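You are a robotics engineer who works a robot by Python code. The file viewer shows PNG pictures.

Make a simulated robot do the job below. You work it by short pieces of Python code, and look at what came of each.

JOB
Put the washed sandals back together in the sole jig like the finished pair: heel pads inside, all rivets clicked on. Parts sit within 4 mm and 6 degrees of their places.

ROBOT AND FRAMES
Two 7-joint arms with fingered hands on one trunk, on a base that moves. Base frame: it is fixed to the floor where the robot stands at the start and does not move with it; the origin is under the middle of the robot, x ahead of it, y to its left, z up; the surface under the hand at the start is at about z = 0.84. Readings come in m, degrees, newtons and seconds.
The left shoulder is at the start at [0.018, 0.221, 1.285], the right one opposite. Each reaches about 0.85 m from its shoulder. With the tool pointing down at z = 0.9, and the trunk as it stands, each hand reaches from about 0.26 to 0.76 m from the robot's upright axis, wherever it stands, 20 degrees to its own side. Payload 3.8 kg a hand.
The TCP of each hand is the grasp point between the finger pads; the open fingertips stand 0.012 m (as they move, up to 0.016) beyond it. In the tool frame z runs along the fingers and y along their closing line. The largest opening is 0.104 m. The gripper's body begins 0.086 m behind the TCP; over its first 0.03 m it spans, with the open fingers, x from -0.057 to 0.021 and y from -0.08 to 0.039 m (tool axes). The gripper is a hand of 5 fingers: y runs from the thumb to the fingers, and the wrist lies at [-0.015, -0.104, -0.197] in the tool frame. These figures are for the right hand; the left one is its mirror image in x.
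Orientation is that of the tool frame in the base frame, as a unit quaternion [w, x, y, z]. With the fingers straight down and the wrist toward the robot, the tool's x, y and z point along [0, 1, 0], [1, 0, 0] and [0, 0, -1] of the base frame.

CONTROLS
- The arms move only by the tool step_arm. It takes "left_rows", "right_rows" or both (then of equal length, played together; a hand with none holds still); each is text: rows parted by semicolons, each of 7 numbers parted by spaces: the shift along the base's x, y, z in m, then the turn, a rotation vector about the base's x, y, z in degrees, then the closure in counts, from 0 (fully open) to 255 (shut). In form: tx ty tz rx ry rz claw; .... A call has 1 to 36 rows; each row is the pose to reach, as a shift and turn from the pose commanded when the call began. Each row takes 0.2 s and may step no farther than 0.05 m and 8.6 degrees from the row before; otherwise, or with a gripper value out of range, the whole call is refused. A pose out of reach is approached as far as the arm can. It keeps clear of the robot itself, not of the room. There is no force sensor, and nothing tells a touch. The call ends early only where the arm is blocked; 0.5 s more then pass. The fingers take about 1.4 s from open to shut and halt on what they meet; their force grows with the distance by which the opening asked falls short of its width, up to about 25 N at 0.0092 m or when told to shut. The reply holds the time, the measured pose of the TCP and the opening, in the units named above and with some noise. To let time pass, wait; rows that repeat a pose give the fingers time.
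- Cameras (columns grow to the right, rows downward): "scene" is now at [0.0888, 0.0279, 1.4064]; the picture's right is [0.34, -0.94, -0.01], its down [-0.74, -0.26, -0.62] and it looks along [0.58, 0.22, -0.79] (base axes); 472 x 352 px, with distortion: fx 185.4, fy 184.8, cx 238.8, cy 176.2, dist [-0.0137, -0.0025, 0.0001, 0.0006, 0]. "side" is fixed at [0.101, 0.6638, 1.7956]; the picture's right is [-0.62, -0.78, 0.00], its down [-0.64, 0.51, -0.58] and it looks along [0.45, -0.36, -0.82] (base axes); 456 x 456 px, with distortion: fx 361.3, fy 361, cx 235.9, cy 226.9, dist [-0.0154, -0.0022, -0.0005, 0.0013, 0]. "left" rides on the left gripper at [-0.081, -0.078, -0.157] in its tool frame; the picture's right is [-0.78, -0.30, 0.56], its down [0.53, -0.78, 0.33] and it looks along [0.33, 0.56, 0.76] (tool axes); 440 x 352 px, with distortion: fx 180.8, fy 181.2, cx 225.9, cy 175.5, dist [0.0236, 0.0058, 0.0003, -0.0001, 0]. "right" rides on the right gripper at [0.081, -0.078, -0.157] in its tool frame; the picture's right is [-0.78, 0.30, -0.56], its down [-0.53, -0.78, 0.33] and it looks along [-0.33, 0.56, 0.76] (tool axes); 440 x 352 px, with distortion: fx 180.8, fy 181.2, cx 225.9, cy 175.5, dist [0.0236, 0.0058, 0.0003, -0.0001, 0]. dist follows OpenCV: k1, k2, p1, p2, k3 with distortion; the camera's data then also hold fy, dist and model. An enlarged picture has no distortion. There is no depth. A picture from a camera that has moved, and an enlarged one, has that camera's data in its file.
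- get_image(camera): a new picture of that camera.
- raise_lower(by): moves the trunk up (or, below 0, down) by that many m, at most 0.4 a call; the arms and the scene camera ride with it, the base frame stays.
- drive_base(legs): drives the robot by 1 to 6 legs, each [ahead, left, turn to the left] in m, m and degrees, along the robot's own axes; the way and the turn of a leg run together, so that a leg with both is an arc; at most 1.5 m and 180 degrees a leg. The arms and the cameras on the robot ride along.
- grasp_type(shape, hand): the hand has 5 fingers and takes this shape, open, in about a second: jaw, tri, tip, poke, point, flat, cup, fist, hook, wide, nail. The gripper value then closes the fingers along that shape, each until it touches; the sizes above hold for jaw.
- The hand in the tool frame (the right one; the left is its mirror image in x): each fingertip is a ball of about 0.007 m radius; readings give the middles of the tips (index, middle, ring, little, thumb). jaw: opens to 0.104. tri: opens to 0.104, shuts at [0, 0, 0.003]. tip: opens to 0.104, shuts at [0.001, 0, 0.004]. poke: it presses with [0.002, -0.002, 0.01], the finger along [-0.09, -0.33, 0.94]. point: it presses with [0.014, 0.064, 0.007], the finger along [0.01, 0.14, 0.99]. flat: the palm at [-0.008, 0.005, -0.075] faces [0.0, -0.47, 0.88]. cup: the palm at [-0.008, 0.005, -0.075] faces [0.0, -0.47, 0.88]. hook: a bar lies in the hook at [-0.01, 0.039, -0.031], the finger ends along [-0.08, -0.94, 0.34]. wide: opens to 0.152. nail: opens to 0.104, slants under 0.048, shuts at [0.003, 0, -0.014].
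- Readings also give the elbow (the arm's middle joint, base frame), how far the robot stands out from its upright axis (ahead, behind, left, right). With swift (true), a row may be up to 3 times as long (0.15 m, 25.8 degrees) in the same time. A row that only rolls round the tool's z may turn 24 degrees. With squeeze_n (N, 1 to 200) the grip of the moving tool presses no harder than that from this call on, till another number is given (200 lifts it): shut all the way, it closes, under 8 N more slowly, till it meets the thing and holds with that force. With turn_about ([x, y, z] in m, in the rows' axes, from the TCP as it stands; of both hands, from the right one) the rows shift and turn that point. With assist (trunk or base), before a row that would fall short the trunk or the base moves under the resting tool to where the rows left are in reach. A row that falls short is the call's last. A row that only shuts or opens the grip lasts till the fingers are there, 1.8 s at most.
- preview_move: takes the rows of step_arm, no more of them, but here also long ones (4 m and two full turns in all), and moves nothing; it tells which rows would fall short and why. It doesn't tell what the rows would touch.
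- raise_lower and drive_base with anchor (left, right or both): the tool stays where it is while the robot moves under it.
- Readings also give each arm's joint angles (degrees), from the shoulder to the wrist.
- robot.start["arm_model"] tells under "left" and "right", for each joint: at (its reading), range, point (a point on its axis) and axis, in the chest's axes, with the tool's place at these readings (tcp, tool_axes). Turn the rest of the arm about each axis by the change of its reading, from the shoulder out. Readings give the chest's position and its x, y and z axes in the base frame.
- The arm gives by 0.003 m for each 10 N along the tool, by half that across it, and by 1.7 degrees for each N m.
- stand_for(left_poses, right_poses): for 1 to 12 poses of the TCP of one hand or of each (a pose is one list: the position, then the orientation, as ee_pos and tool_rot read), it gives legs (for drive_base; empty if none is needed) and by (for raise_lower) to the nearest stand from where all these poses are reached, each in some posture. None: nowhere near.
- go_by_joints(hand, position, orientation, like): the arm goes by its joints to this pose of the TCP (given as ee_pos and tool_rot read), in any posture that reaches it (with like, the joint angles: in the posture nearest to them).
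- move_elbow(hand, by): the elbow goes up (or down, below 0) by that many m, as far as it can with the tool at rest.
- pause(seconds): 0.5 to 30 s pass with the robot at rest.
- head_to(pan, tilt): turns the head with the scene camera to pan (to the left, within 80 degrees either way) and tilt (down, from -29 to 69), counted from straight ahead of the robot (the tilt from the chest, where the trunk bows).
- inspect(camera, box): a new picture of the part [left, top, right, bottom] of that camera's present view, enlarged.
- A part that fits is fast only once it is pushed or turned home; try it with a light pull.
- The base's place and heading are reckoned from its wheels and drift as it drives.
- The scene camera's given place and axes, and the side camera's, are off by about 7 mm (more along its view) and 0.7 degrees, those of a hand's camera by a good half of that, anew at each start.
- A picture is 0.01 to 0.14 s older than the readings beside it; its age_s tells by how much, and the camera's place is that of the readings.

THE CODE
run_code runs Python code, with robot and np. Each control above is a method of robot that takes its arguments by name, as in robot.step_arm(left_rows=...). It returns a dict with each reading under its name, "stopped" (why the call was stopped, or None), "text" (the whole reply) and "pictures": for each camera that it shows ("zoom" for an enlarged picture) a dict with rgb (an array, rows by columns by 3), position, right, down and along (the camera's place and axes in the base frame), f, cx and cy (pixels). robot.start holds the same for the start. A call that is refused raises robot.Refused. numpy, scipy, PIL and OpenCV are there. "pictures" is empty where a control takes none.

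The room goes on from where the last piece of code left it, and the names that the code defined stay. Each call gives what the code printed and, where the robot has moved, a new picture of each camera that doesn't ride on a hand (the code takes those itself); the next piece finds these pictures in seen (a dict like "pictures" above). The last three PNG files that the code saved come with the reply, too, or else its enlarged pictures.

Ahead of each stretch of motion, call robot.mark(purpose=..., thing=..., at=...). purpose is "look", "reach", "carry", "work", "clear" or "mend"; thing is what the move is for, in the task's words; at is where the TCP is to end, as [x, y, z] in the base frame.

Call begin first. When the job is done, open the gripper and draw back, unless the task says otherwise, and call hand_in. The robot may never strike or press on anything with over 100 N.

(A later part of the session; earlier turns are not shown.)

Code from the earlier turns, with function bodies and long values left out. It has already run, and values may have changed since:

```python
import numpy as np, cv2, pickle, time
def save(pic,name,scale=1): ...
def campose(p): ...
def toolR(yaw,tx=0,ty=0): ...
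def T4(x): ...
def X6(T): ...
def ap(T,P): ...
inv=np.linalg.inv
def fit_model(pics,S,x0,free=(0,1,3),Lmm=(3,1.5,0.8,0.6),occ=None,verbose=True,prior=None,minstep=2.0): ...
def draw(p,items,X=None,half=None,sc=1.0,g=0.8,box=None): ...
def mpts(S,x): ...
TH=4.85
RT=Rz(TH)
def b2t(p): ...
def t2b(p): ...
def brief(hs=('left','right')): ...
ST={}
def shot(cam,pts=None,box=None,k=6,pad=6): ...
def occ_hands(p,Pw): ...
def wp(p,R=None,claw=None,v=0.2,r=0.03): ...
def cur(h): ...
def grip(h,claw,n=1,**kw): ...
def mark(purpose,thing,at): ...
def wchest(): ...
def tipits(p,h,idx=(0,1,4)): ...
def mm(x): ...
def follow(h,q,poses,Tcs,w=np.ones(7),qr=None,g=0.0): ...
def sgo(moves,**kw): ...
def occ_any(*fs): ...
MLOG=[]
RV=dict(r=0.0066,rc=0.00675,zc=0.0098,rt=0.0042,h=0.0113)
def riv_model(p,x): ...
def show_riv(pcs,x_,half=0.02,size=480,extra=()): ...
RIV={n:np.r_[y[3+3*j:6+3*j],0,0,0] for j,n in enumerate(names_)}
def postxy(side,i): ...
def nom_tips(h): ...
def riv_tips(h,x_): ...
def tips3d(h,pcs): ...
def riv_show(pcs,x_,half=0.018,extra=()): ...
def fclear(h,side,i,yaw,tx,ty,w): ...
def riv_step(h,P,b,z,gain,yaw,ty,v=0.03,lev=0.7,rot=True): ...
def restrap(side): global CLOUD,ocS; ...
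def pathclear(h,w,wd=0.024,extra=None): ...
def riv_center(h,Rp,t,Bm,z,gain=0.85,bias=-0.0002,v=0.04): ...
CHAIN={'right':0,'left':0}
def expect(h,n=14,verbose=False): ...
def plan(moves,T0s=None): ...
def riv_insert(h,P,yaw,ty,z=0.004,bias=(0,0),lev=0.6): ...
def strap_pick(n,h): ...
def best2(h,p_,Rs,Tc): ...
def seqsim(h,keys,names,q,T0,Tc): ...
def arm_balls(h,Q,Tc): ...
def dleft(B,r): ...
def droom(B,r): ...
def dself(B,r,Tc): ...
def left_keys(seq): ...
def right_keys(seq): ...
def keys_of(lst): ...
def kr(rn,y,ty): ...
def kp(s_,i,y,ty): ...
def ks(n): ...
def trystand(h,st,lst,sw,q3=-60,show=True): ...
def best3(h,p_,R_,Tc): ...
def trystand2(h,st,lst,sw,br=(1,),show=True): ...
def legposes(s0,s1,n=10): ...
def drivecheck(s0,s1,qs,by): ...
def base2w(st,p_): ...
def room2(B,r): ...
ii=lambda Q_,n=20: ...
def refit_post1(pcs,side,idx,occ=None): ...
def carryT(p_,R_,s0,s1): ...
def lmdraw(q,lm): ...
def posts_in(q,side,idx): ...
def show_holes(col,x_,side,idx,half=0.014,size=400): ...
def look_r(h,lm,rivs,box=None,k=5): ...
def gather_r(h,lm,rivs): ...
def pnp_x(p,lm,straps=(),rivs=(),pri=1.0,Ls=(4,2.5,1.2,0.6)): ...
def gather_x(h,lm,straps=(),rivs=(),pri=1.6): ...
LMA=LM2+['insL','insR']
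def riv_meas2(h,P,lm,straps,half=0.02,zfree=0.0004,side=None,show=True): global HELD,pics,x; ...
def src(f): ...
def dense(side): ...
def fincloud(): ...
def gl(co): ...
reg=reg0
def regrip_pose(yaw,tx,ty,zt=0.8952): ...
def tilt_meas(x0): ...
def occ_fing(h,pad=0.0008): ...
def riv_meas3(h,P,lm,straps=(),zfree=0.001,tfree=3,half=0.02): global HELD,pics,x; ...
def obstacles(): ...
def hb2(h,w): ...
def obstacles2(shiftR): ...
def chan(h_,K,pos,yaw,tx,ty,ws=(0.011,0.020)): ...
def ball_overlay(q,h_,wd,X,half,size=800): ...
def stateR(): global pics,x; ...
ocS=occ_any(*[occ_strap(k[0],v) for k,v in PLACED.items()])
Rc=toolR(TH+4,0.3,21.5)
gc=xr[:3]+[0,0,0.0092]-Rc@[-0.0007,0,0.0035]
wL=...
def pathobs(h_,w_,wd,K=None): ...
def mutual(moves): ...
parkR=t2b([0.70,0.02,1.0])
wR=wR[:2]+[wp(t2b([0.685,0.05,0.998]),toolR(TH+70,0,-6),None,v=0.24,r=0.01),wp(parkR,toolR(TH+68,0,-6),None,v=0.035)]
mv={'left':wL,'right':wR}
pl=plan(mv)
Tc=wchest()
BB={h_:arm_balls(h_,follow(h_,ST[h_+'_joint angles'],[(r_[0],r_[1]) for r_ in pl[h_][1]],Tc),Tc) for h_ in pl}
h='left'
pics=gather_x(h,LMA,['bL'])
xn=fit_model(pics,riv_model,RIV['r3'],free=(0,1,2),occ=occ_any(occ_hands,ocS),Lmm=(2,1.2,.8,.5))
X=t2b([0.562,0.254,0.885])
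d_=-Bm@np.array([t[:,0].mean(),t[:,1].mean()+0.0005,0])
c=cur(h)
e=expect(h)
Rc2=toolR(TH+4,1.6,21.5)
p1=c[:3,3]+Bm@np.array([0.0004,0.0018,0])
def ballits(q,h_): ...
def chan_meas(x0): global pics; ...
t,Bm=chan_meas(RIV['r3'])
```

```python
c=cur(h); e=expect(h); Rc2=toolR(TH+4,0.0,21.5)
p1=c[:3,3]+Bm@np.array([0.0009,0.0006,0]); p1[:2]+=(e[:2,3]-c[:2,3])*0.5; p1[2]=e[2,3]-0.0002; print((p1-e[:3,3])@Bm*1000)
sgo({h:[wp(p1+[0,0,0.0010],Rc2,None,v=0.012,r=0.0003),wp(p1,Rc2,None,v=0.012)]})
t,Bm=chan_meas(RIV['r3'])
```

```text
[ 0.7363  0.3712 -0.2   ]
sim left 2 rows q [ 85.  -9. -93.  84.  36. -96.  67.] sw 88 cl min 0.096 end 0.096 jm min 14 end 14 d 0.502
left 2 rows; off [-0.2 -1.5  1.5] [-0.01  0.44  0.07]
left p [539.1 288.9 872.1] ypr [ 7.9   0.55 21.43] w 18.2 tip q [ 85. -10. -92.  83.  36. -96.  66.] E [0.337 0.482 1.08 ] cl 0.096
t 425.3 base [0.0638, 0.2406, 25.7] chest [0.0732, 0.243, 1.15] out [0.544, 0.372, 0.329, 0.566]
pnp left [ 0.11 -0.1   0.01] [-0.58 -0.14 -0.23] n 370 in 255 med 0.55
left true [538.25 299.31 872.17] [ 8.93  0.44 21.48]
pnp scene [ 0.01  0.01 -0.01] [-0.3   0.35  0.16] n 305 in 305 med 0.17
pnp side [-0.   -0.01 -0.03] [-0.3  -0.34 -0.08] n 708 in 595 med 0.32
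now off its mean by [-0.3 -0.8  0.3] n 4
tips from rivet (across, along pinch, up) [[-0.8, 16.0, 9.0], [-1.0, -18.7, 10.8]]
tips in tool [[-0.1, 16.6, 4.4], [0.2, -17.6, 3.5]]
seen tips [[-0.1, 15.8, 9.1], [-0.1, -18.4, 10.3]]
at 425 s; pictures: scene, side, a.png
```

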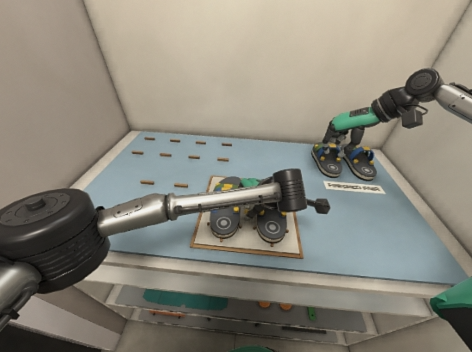

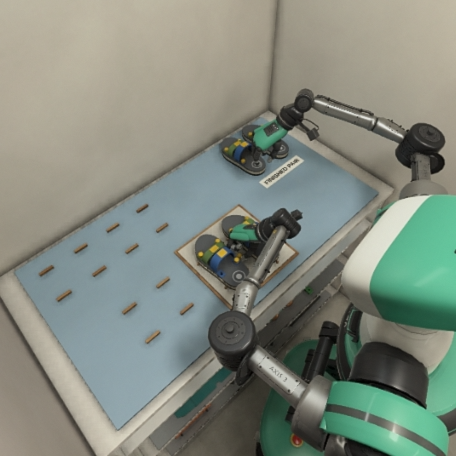

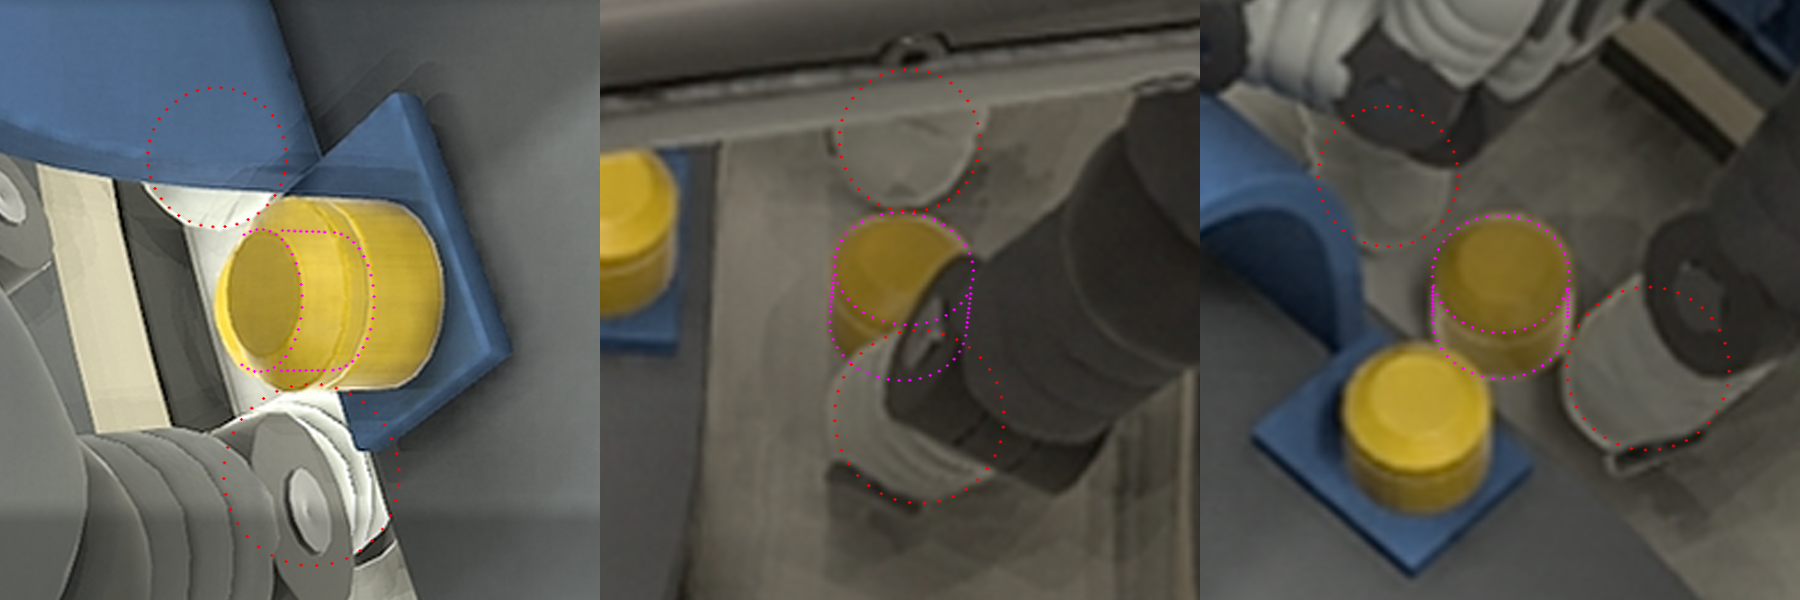

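```python
import linecache
import re
keys=[k for k in linecache.cache if k.startswith('code')]
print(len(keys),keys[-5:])
def src(nm):
    out=None
    for k in sorted(keys,key=lambda s:int(re.sub(r'\D','',s) or 0)):
        L=linecache.cache[k][2]
        for i,l in enumerate(L):
            if l.startswith('def '+nm+'('):
                j=i+1
                while j<len(L) and (L[j].startswith(' ') or L[j].strip()==''): j+=1
                out=(k,''.join(L[i:j]))
    return out
for nm in ['grip','cw','mark','cur','note_read','brief','toolR','wp','preview','gather_x','riv_tips','riv_fit','riv_show','pathobs','pathclear','mutual','fclear','hb2','seqsim','postxy','refit_post1','restrap','sole_state']:
    s=src(nm); print('#',nm,s[0] if s else None); print(s[1] if s else '')
```

```text
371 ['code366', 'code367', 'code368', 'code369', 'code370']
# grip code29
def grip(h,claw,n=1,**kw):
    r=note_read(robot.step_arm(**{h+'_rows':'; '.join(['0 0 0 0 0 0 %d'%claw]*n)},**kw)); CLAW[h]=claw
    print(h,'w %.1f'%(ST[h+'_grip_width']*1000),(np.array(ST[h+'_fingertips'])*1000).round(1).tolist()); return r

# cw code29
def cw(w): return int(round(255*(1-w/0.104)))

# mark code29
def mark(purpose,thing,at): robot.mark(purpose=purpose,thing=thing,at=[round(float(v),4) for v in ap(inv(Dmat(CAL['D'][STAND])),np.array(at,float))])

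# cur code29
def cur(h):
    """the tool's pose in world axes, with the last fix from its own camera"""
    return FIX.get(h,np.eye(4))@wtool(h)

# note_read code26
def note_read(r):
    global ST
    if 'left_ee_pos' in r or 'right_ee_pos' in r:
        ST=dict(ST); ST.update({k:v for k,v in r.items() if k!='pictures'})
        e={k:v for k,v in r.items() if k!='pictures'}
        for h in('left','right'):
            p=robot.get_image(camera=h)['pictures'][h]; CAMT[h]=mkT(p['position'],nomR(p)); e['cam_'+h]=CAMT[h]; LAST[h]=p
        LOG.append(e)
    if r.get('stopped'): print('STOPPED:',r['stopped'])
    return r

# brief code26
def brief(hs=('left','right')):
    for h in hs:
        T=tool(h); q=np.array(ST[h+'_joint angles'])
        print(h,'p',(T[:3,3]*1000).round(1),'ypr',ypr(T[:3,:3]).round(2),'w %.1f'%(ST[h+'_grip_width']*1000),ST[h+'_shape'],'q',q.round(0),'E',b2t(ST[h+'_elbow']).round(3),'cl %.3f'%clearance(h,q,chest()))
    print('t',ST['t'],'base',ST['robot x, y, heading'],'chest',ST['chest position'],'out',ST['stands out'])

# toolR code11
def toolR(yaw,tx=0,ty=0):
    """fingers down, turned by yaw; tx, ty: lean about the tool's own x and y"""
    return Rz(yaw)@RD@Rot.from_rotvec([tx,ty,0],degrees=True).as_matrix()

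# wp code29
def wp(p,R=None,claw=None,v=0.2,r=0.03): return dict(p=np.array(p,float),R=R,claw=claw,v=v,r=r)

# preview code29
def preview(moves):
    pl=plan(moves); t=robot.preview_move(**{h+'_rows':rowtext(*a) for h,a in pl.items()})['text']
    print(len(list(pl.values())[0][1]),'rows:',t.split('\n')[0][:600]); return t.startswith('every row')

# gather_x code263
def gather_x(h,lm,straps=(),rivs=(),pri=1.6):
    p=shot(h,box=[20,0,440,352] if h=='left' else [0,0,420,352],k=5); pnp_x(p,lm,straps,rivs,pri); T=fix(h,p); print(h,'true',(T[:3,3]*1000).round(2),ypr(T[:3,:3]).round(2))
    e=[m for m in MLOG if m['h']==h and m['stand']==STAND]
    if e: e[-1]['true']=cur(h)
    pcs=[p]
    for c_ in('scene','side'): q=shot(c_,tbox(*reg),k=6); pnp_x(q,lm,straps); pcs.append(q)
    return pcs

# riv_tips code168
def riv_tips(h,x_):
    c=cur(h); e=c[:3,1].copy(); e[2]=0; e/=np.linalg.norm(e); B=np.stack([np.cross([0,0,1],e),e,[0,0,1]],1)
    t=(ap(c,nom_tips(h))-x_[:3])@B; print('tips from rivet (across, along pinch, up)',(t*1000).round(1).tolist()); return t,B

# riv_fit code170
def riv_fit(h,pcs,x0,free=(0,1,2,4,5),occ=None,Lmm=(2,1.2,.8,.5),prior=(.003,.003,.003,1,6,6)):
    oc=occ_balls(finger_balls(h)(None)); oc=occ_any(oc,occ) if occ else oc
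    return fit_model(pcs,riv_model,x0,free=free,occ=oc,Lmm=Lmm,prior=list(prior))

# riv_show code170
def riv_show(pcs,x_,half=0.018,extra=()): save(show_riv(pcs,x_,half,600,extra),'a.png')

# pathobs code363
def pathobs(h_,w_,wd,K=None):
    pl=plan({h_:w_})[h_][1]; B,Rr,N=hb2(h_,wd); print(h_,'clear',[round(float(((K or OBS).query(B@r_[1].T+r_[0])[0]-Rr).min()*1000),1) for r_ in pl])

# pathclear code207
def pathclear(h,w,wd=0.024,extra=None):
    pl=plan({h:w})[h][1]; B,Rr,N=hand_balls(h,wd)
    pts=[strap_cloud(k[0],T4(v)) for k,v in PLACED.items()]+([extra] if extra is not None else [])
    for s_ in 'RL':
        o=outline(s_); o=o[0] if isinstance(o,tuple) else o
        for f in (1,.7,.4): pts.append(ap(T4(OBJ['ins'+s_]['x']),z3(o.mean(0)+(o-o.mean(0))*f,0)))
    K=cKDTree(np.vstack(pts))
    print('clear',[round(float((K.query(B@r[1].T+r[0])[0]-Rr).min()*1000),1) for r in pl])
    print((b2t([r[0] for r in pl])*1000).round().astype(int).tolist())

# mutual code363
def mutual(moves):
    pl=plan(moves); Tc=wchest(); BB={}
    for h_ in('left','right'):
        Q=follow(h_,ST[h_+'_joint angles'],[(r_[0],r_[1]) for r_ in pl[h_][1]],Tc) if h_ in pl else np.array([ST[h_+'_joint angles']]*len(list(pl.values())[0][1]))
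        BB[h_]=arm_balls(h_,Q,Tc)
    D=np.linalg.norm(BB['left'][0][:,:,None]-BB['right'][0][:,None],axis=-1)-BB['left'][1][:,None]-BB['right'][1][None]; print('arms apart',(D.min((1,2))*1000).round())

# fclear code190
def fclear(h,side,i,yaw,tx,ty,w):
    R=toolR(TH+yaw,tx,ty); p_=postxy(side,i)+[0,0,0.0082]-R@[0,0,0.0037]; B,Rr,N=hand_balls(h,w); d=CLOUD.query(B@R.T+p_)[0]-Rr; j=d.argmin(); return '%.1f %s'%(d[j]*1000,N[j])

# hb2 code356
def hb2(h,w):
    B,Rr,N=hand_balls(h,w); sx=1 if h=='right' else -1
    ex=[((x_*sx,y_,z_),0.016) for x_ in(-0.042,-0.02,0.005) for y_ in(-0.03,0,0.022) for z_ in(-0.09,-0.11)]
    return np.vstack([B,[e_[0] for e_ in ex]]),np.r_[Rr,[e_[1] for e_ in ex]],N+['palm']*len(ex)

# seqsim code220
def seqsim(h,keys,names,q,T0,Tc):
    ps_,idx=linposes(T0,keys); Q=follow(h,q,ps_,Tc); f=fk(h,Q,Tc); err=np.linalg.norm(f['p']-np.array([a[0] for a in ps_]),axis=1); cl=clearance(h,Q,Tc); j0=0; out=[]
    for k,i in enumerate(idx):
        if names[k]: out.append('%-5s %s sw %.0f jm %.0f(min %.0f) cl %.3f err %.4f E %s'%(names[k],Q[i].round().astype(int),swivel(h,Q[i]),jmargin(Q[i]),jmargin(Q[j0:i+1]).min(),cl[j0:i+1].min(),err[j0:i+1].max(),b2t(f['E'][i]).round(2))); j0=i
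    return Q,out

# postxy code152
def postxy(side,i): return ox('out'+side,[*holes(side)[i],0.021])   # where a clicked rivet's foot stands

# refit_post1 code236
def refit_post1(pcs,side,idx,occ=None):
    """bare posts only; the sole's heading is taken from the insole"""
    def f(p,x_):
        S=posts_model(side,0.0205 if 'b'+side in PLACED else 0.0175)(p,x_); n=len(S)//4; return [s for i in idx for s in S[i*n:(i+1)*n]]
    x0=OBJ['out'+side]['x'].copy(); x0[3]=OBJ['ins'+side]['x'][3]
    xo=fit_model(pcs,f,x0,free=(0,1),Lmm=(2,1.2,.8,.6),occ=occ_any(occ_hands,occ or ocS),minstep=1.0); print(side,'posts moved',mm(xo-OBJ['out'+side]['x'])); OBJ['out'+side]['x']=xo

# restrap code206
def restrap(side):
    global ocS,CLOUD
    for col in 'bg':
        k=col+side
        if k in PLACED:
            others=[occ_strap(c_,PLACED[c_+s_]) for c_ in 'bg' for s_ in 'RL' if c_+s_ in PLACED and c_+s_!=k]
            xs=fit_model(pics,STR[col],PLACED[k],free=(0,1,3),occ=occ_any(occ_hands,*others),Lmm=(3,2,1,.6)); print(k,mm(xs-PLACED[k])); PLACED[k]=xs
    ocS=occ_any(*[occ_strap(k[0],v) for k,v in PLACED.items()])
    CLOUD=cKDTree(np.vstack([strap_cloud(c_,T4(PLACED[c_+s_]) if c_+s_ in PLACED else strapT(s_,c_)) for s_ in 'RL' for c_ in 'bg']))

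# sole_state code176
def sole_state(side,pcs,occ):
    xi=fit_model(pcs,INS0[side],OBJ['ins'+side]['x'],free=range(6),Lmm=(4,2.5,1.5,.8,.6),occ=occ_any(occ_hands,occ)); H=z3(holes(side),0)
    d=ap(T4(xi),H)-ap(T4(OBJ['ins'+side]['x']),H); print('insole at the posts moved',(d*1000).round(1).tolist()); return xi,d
at 425 s; pictures: none, as the robot has not moved
```

```python
h='left'
t,Bm=chan_meas(RIV['r3']); brief()
print((np.array(ST[h+'_fingertips'])*1000).round(1).tolist())
for nm in ['riv_model','nom_tips','hand_balls','obstacles','chan','_go0','_plan0','rowtext']:
    s=src(nm); print('#',nm,s[0] if s else None); print(s[1] if s else '')
```

```text
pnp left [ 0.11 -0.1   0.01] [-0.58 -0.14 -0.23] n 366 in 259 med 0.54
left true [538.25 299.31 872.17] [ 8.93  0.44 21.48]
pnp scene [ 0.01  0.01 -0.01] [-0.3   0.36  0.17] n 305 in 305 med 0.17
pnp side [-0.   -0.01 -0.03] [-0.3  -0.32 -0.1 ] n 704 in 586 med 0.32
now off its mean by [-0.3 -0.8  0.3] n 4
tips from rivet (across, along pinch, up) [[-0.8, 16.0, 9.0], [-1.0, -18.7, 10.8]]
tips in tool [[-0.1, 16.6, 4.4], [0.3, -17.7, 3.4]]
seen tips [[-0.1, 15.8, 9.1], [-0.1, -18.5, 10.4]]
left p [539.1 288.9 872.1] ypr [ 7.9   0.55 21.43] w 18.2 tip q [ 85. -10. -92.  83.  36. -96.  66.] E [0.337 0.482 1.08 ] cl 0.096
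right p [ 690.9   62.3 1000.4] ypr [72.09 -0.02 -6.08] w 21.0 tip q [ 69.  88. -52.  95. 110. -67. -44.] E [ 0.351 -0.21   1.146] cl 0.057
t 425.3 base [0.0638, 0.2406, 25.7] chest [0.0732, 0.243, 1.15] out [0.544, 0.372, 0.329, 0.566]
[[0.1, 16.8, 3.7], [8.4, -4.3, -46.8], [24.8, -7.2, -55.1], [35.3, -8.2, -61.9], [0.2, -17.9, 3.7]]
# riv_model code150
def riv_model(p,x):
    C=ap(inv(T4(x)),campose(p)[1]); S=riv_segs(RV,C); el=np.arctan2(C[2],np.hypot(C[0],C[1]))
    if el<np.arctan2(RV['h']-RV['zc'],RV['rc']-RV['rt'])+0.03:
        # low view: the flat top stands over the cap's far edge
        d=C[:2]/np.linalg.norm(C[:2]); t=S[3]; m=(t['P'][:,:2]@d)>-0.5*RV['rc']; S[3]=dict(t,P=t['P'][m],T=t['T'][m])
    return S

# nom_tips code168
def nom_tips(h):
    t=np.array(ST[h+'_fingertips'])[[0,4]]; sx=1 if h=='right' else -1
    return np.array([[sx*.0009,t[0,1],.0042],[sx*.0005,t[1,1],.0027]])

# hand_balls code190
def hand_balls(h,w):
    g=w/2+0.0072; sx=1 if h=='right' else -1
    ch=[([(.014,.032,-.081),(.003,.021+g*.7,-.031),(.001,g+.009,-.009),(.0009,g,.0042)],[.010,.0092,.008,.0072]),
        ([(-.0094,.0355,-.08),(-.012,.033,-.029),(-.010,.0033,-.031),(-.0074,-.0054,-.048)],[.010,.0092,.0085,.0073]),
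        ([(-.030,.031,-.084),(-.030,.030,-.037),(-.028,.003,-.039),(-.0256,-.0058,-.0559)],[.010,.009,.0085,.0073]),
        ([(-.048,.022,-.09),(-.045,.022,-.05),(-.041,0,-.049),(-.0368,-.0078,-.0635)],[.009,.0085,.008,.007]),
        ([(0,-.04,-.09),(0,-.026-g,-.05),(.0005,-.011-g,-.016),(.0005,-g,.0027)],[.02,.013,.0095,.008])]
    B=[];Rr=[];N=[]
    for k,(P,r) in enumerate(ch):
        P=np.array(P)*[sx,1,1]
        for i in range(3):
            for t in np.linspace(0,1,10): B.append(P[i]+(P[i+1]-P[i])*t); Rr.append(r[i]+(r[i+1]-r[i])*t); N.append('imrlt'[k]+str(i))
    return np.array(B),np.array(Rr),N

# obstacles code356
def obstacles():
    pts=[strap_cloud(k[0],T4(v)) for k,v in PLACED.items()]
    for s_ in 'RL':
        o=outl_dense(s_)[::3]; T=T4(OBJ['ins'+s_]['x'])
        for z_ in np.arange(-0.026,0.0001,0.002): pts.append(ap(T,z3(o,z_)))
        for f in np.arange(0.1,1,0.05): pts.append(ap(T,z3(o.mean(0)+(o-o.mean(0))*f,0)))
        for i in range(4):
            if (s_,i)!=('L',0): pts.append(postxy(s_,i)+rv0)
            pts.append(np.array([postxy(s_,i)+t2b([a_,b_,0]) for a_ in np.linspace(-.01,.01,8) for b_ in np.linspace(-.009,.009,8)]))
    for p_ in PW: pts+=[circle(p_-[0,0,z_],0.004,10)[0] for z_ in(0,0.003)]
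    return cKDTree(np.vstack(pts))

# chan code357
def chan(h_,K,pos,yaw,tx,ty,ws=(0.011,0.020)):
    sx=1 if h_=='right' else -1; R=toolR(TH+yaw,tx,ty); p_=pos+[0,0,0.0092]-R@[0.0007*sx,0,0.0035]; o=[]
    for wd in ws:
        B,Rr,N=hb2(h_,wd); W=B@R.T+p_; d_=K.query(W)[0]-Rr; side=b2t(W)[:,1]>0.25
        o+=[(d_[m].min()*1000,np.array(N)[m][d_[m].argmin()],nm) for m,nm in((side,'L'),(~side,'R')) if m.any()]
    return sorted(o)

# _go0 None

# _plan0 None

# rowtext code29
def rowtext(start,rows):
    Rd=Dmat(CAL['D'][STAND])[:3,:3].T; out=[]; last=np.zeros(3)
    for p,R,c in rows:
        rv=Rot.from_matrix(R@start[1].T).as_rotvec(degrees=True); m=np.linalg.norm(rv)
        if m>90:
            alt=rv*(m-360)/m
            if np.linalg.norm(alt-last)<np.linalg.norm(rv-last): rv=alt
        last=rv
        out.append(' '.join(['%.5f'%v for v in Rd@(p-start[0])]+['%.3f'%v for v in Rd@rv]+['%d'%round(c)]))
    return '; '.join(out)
at 425 s; pictures: a.png
```

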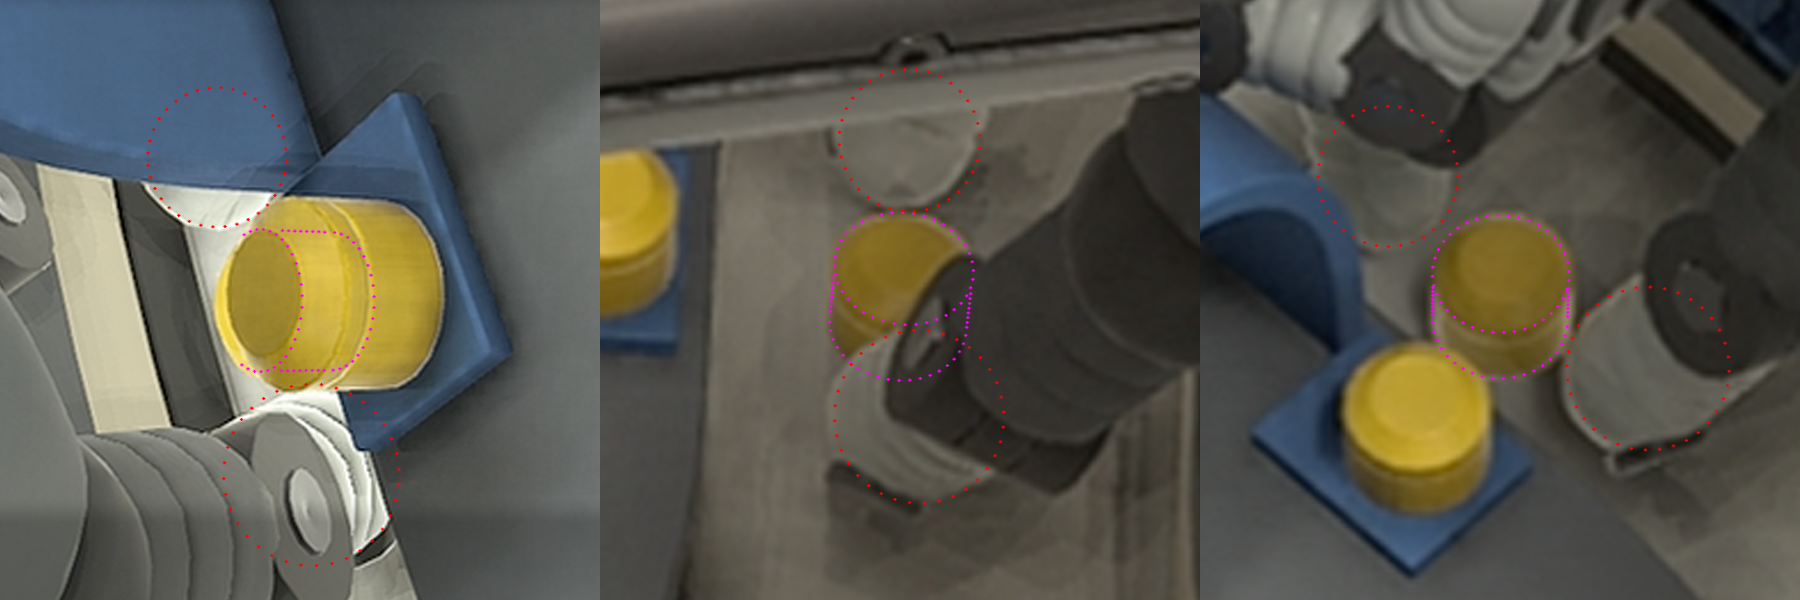

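```python
print(RV)
mark('mend','rivet',cur(h)[:3,3])
grip('left',255,n=4,squeeze_n=2.5)
pics=gather_x(h,LMA,['bL']); expect(h,verbose=True)
x=fit_model(pics,riv_model,RIV['r3'],free=(0,1,2,4,5),occ=occ_any(ocS,occ_fing(h)),Lmm=(2,1.2,.8,.5),prior=[.002,.002,.0005,1,4,4],minstep=1.0)
print('rivet change',mm(x-RIV['r3'])); t,Bm=riv_tips(h,x)
save(np.hstack([show_riv([q],x,0.03,600,ballits(q,h)) for q in pics]),'a.png')
```

```text
{'r': 0.00674, 'rc': 0.00679, 'zc': 0.0091, 'rt': 0.0042, 'h': 0.0112}
left w 11.1 [[0.6, 13.3, 4.1], [7.8, -3.0, -49.7], [24.7, -6.7, -58.6], [36.2, -8.0, -64.5], [0.6, -11.5, 3.2]]
pnp left [ 0.07 -0.11 -0.02] [-0.88 -0.52 -0.46] n 384 in 252 med 0.58
left true [540.24 300.62 872.25] [ 8.82  0.16 21.54]
pnp scene [ 0.01  0.01 -0.02] [-0.29  0.39  0.16] n 311 in 311 med 0.17
pnp side [-0.01 -0.01 -0.02] [-0.23 -0.35 -0.08] n 695 in 577 med 0.34
now off its mean by [0.7 0.1 0.4] n 4
[541.25 300.65 859.54   0.    -6.81   1.65] left n=6 in=2 med=1.01 | scene n=7 in=6 med=0.19 | side n=22 in=18 med=0.25
rivet change [ 2.47 -0.31  0.69  0.   -6.81  1.65]
tips from rivet (across, along pinch, up) [[0.8, 12.3, 8.4], [0.6, -12.5, 10.0]]
at 427 s; pictures: scene, side, a.png
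```

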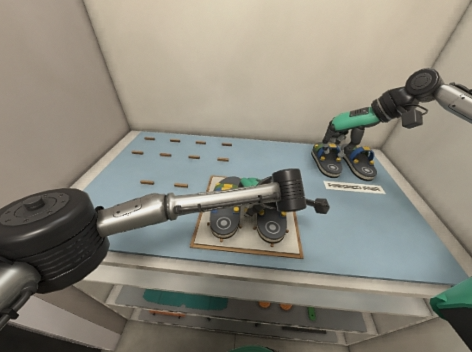

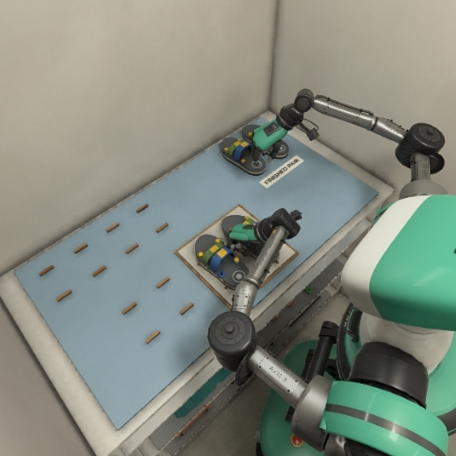

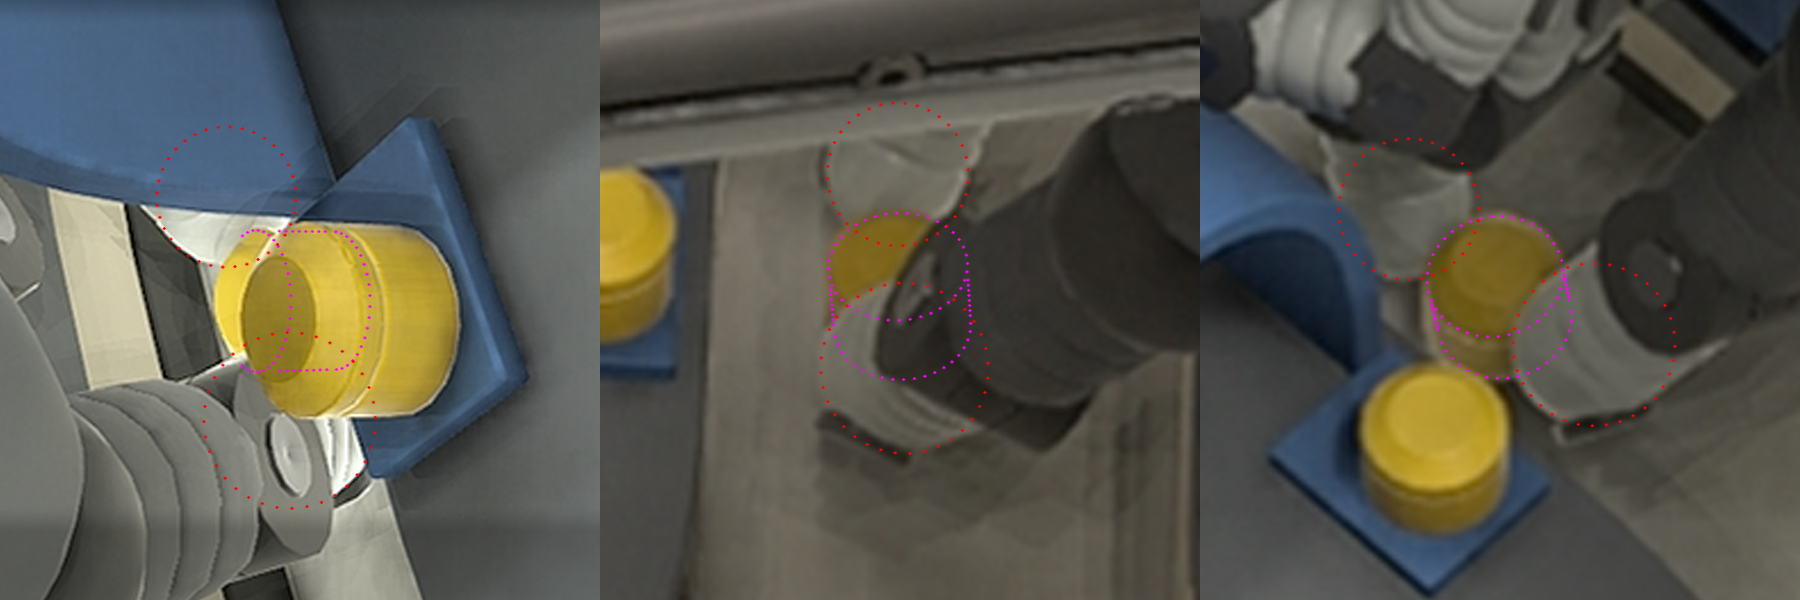

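```python
def zoomon(cam,X,half,k=8):
    p=shot(cam); 
    return p
for nm in ['shot','tbox','show_riv','fit_model','riv_segs','occ_fing']:
    s=src(nm); print('#',nm,s[0] if s else None); print(s[1] if s else '')
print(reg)
```

```text
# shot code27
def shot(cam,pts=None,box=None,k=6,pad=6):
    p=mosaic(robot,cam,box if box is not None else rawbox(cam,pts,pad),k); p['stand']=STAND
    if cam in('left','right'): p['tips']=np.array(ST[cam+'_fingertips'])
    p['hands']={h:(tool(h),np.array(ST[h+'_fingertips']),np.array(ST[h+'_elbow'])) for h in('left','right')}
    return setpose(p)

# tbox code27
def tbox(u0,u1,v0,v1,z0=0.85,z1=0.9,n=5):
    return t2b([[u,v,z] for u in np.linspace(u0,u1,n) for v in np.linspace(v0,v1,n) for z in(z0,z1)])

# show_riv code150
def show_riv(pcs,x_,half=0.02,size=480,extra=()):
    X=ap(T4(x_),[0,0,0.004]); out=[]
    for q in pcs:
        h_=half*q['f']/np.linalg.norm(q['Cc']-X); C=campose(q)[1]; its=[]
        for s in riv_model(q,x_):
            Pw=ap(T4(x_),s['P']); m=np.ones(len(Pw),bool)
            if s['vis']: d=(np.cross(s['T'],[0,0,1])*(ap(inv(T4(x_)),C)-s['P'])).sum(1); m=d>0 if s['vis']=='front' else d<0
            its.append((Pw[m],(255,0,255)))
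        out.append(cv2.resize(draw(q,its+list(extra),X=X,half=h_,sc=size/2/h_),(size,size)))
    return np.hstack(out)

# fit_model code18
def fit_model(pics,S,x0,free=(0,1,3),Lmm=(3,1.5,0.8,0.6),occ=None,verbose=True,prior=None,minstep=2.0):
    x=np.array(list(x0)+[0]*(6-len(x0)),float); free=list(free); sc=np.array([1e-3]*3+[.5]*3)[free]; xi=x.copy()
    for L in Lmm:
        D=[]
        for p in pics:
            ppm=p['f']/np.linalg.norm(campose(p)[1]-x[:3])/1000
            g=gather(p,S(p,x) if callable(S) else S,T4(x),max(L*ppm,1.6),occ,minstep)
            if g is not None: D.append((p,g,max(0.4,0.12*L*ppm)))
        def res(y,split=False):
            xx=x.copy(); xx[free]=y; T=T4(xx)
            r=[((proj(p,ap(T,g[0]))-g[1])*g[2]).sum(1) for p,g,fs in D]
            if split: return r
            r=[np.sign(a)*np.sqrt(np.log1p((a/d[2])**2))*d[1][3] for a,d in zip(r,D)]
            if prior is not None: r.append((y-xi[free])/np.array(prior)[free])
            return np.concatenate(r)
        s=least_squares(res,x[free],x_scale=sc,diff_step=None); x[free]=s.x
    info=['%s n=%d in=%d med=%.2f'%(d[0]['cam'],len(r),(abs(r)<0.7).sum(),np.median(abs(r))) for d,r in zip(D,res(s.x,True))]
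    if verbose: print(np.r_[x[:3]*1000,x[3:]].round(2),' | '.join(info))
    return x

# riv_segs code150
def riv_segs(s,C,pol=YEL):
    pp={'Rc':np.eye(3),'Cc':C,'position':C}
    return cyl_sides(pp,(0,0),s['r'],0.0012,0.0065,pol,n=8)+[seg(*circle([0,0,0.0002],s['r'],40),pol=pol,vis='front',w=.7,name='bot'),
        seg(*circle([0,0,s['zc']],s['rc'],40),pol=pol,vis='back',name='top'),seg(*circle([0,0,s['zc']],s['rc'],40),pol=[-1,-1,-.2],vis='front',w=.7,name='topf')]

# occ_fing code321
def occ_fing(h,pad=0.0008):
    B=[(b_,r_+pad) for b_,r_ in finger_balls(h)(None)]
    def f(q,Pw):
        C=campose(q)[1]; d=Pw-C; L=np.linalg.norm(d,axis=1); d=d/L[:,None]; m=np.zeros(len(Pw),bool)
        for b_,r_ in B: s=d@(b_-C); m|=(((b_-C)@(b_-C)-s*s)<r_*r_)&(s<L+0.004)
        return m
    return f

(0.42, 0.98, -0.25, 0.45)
at 427 s; pictures: none, as the robot has not moved
```

```python
X=ap(T4(x),[0,0,0.006]); out=[]
for q in pics:
    h_=0.018*q['f']/np.linalg.norm(q['Cc']-X); im=cv2.resize(draw(q,[],X=X,half=h_,sc=330/h_),(660,660))
    out.append(np.clip((im/255.)**0.7*290,0,255).astype(np.uint8))
save(np.hstack(out),'a.png')
xu=fit_model(pics,riv_model,np.r_[x[:2],0.8588,0,0,0],free=(0,1),occ=occ_any(ocS,occ_fing(h)),Lmm=(2,1.2,.8,.5),minstep=1.0)
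save(np.vstack([show_riv(pics,xu,0.018,600),show_riv(pics,x,0.018,600)]),'b.png')
```

```text
[541.83 301.27 858.8    0.     0.     0.  ] left n=2 in=2 med=0.37 | scene n=8 in=8 med=0.45 | side n=22 in=12 med=0.58
at 427 s; pictures: a.png, b.png
```

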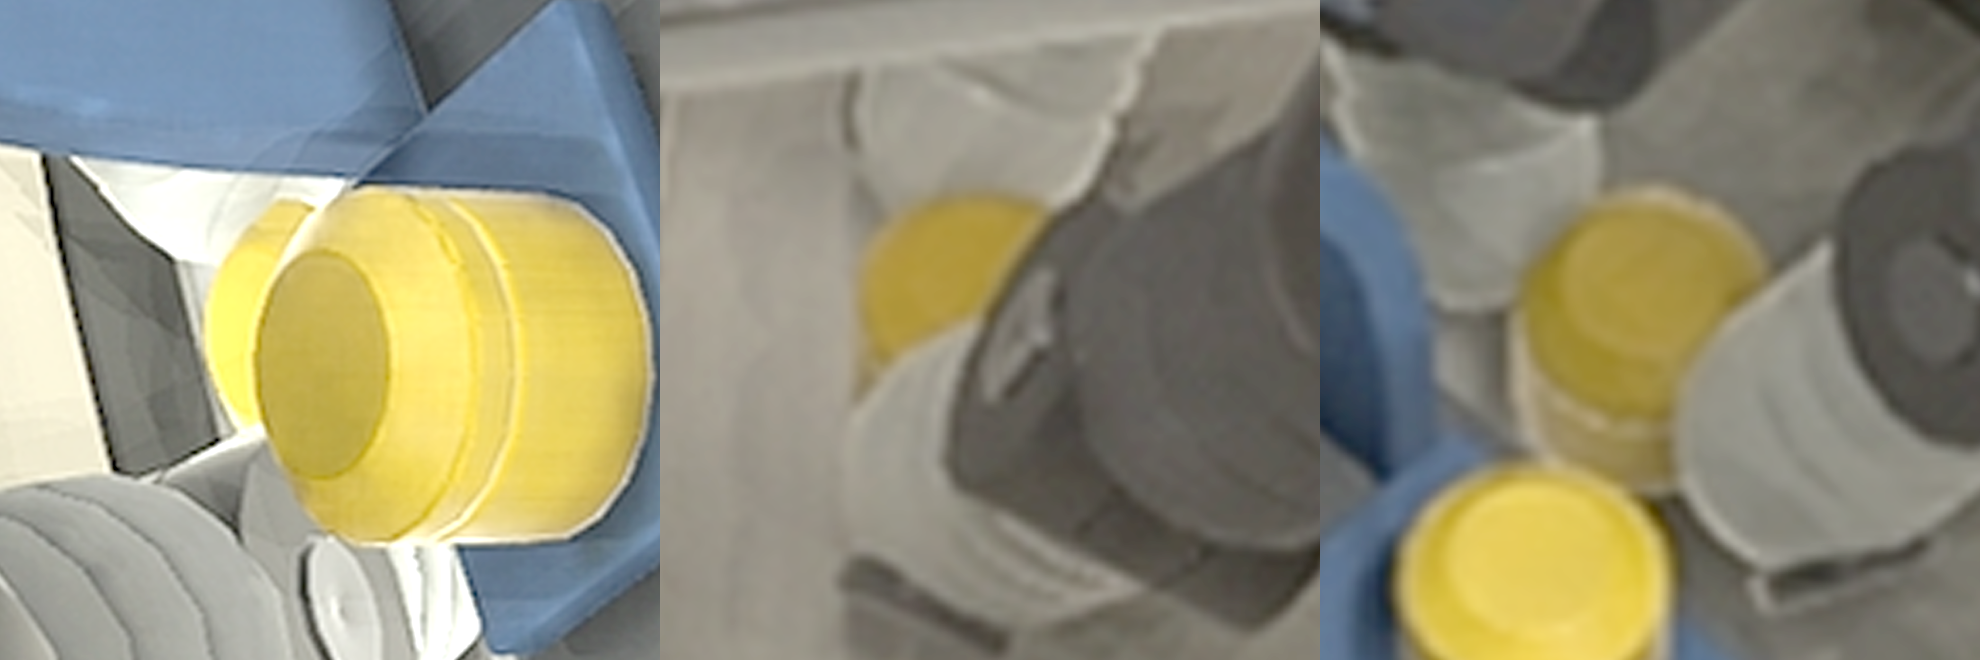

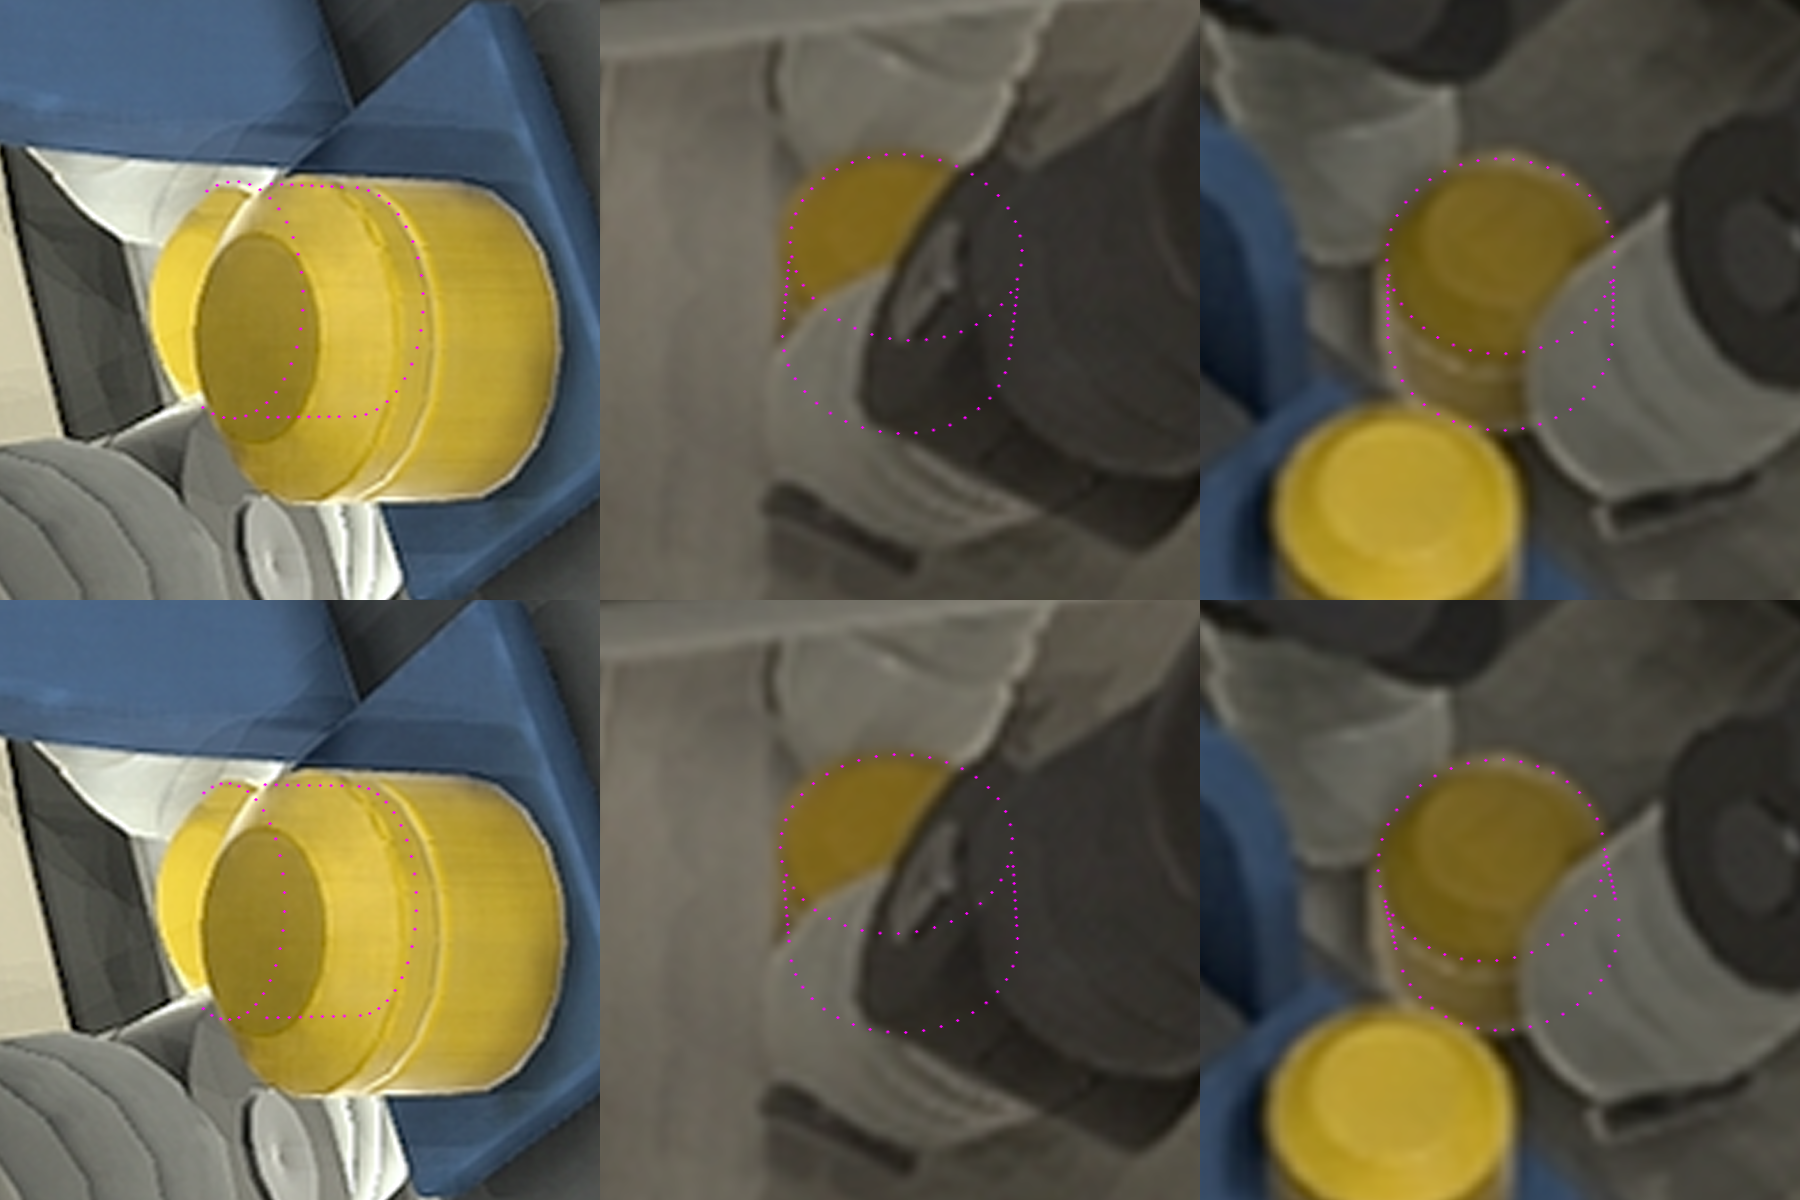

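```python
x=xu.copy(); x[4:]=[-2,0.5]; HELD=inv(cur(h))@T4(x)
c=cur(h); e=expect(h)
mark('mend','rivet',c[:3,3]+[0,0,0.045])
sgo({h:[wp(e[:3,3]+[0,0,0.0012],None,255,v=0.004,r=0.0003),wp(e[:3,3]+[0,0,0.007],None,255,v=0.014)]},squeeze_n=2.5)
print(h,'w %.1f'%(ST[h+'_grip_width']*1000),(np.array(ST[h+'_fingertips'])*1000).round(1).tolist())
def held_meas(tf=5,half=0.02,lm=None):
    global pics,x,HELD
    pics=gather_x(h,lm or LMA,['bL']); expect(h,verbose=True); x0=X6(cur(h)@HELD)
    x=fit_model(pics,riv_model,x0,free=(0,1,2,4,5),occ=occ_any(ocS,occ_fing(h)),Lmm=(2,1.2,.8,.5),prior=[.002,.002,.001,1,tf,tf],minstep=1.0)
    print('in hand change',mm(x-x0),'foot',(b2t(x[:3])*1000).round(1),'axis',(np.degrees(T4(x)[:2,2]@RT[:2,:2])).round(1)); riv_tips(h,x); riv_show(pics,x,half)
held_meas()
```

```text
sim left 6 rows q [ 85.  -9. -92.  84.  36. -97.  66.] sw 88 cl min 0.096 end 0.103 jm min 13 end 14 d 0.502
left 6 rows; off [-0.9  0.5 -1.4] [-0.18  0.45  0.22]
left p [540.  290.9 877.6] ypr [ 7.87  0.77 21.38] w 10.9 tip q [ 85. -10. -92.  83.  37. -96.  66.] E [0.337 0.485 1.08 ] cl 0.103
t 428.1 base [0.0638, 0.2407, 25.7] chest [0.0734, 0.2437, 1.1518] out [0.545, 0.372, 0.329, 0.566]
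left w 10.9 [[-0.7, 12.4, 4.1], [7.8, -2.7, -52.0], [25.2, -7.0, -59.3], [35.3, -7.9, -64.5], [0.6, -12.4, 3.3]]
pnp left [ 0.14 -0.09  0.01] [ 0.09  0.28 -0.98] n 408 in 272 med 0.59
left true [539.83 301.75 876.91] [ 8.88  0.65 21.42]
pnp scene [ 0.    0.01 -0.02] [-0.3   0.32  0.13] n 317 in 317 med 0.16
pnp side [-0.01 -0.01 -0.03] [-0.15 -0.39 -0.03] n 680 in 579 med 0.33
now off its mean by [ 0.   1.  -1.8] n 5
[540.12 301.41 863.55   0.14  -6.55  -1.45] left n=19 in=18 med=0.09 | scene n=6 in=4 med=0.55 | side n=23 in=19 med=0.29
in hand change [-1.2  -0.95  0.1   0.   -4.36 -2.4 ] foot [563.7 254.7 863.5] axis [-0.9  6.6]
tips from rivet (across, along pinch, up) [[1.1, 12.1, 9.0], [0.9, -12.7, 10.8]]
at 428 s; pictures: scene, side, a.png
```

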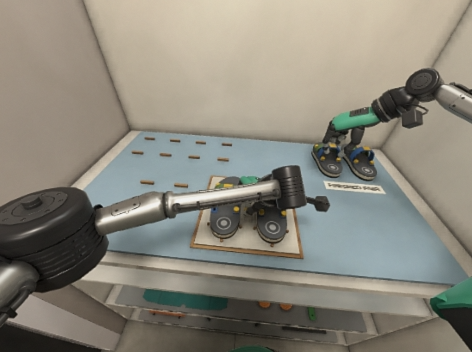

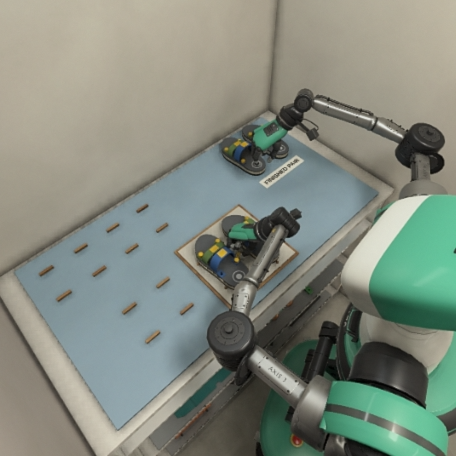

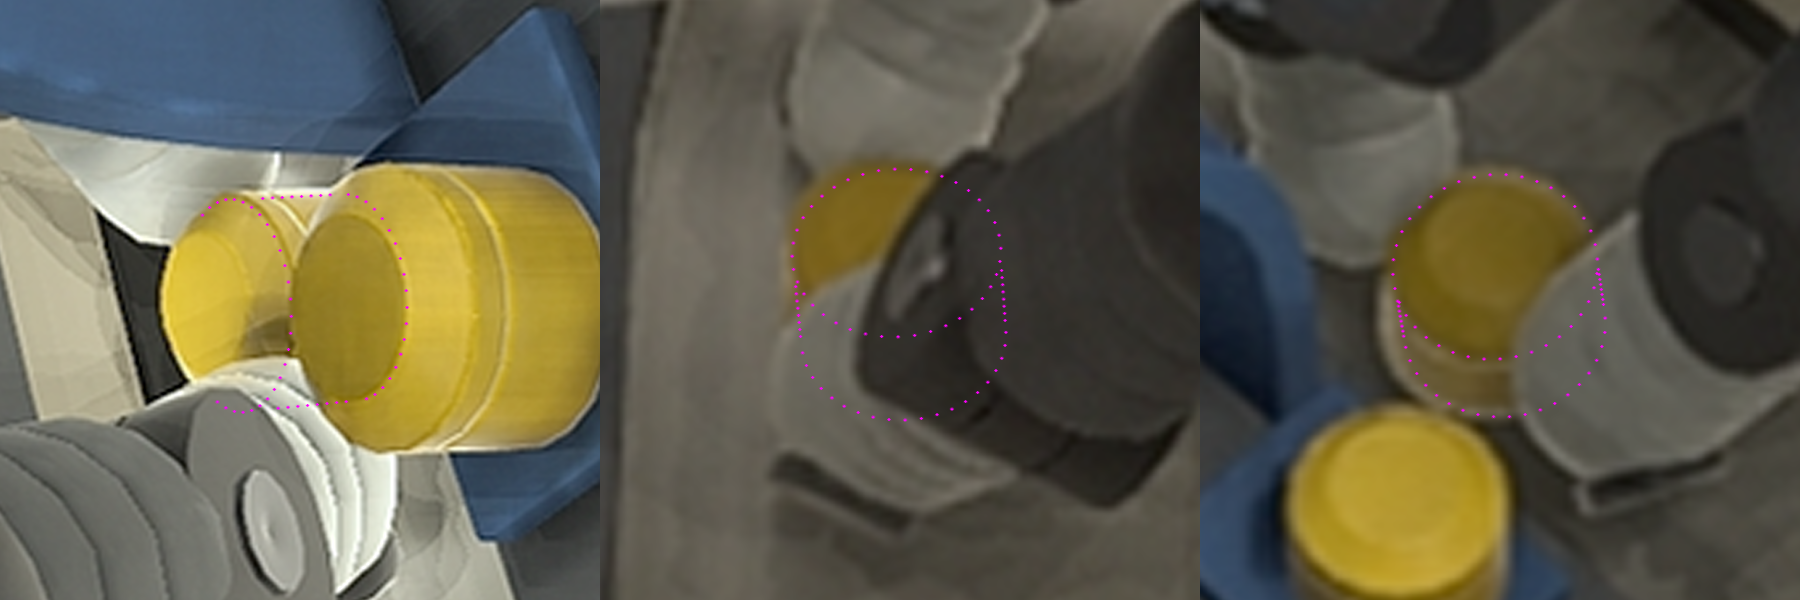

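```python
def occ_rivs(pad=0.0012):
    B=[(postxy(s_,i)+[0,0,z_],0.0068+pad) for s_ in 'RL' for i in range(4) if (s_,i)!=('L',0) for z_ in (0.002,0.0065)]
    def f(q,Pw):
        C=campose(q)[1]; d=Pw-C; L=np.linalg.norm(d,axis=1); d=d/L[:,None]; m=np.zeros(len(Pw),bool)
        for b_,r_ in B: s=d@(b_-C); m|=(((b_-C)@(b_-C)-s*s)<r_*r_)&(s<L)
        return m
    return f
for x4,x5 in((0,0),(0,-6),(4,-8)):
    x0=np.r_[x[:3]+[0.0006,0.0006,0],0,x4,x5]
    xx=fit_model(pics,riv_model,x0,free=(0,1,2,4,5),occ=occ_any(ocS,occ_fing(h),occ_rivs()),Lmm=(2,1.2,.8,.5),prior=[.002,.002,.001,1,10,10],minstep=1.0)
    print('axis',(np.degrees(T4(xx)[:2,2]@RT[:2,:2])).round(1))
X=ap(T4(x),[0,0,0.006]); out=[]
for q in pics:
    h_=0.014*q['f']/np.linalg.norm(q['Cc']-X); im=cv2.resize(draw(q,[],X=X,half=h_,sc=300/h_),(600,600))
    out.append(np.clip((im/255.)**0.7*290,0,255).astype(np.uint8) if q['cam']!='left' else im)
save(np.vstack([np.hstack(out),show_riv(pics,xx,0.014,600)]),'a.png')
```

```text
[540.07 301.69 863.89   0.    -5.96   0.57] left n=8 in=5 med=0.45 | scene n=6 in=6 med=0.21 | side n=27 in=18 med=0.40
axis [1.1 5.9]
[540.02 301.48 863.82   0.    -7.24   0.75] left n=8 in=4 med=0.46 | scene n=7 in=5 med=0.36 | side n=28 in=22 med=0.32
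axis [1.4 7.1]
[540.08 301.64 863.85   0.    -6.07   0.12] left n=7 in=5 med=0.59 | scene n=6 in=6 med=0.34 | side n=26 in=19 med=0.39
axis [0.6 6. ]
at 428 s; pictures: a.png
```

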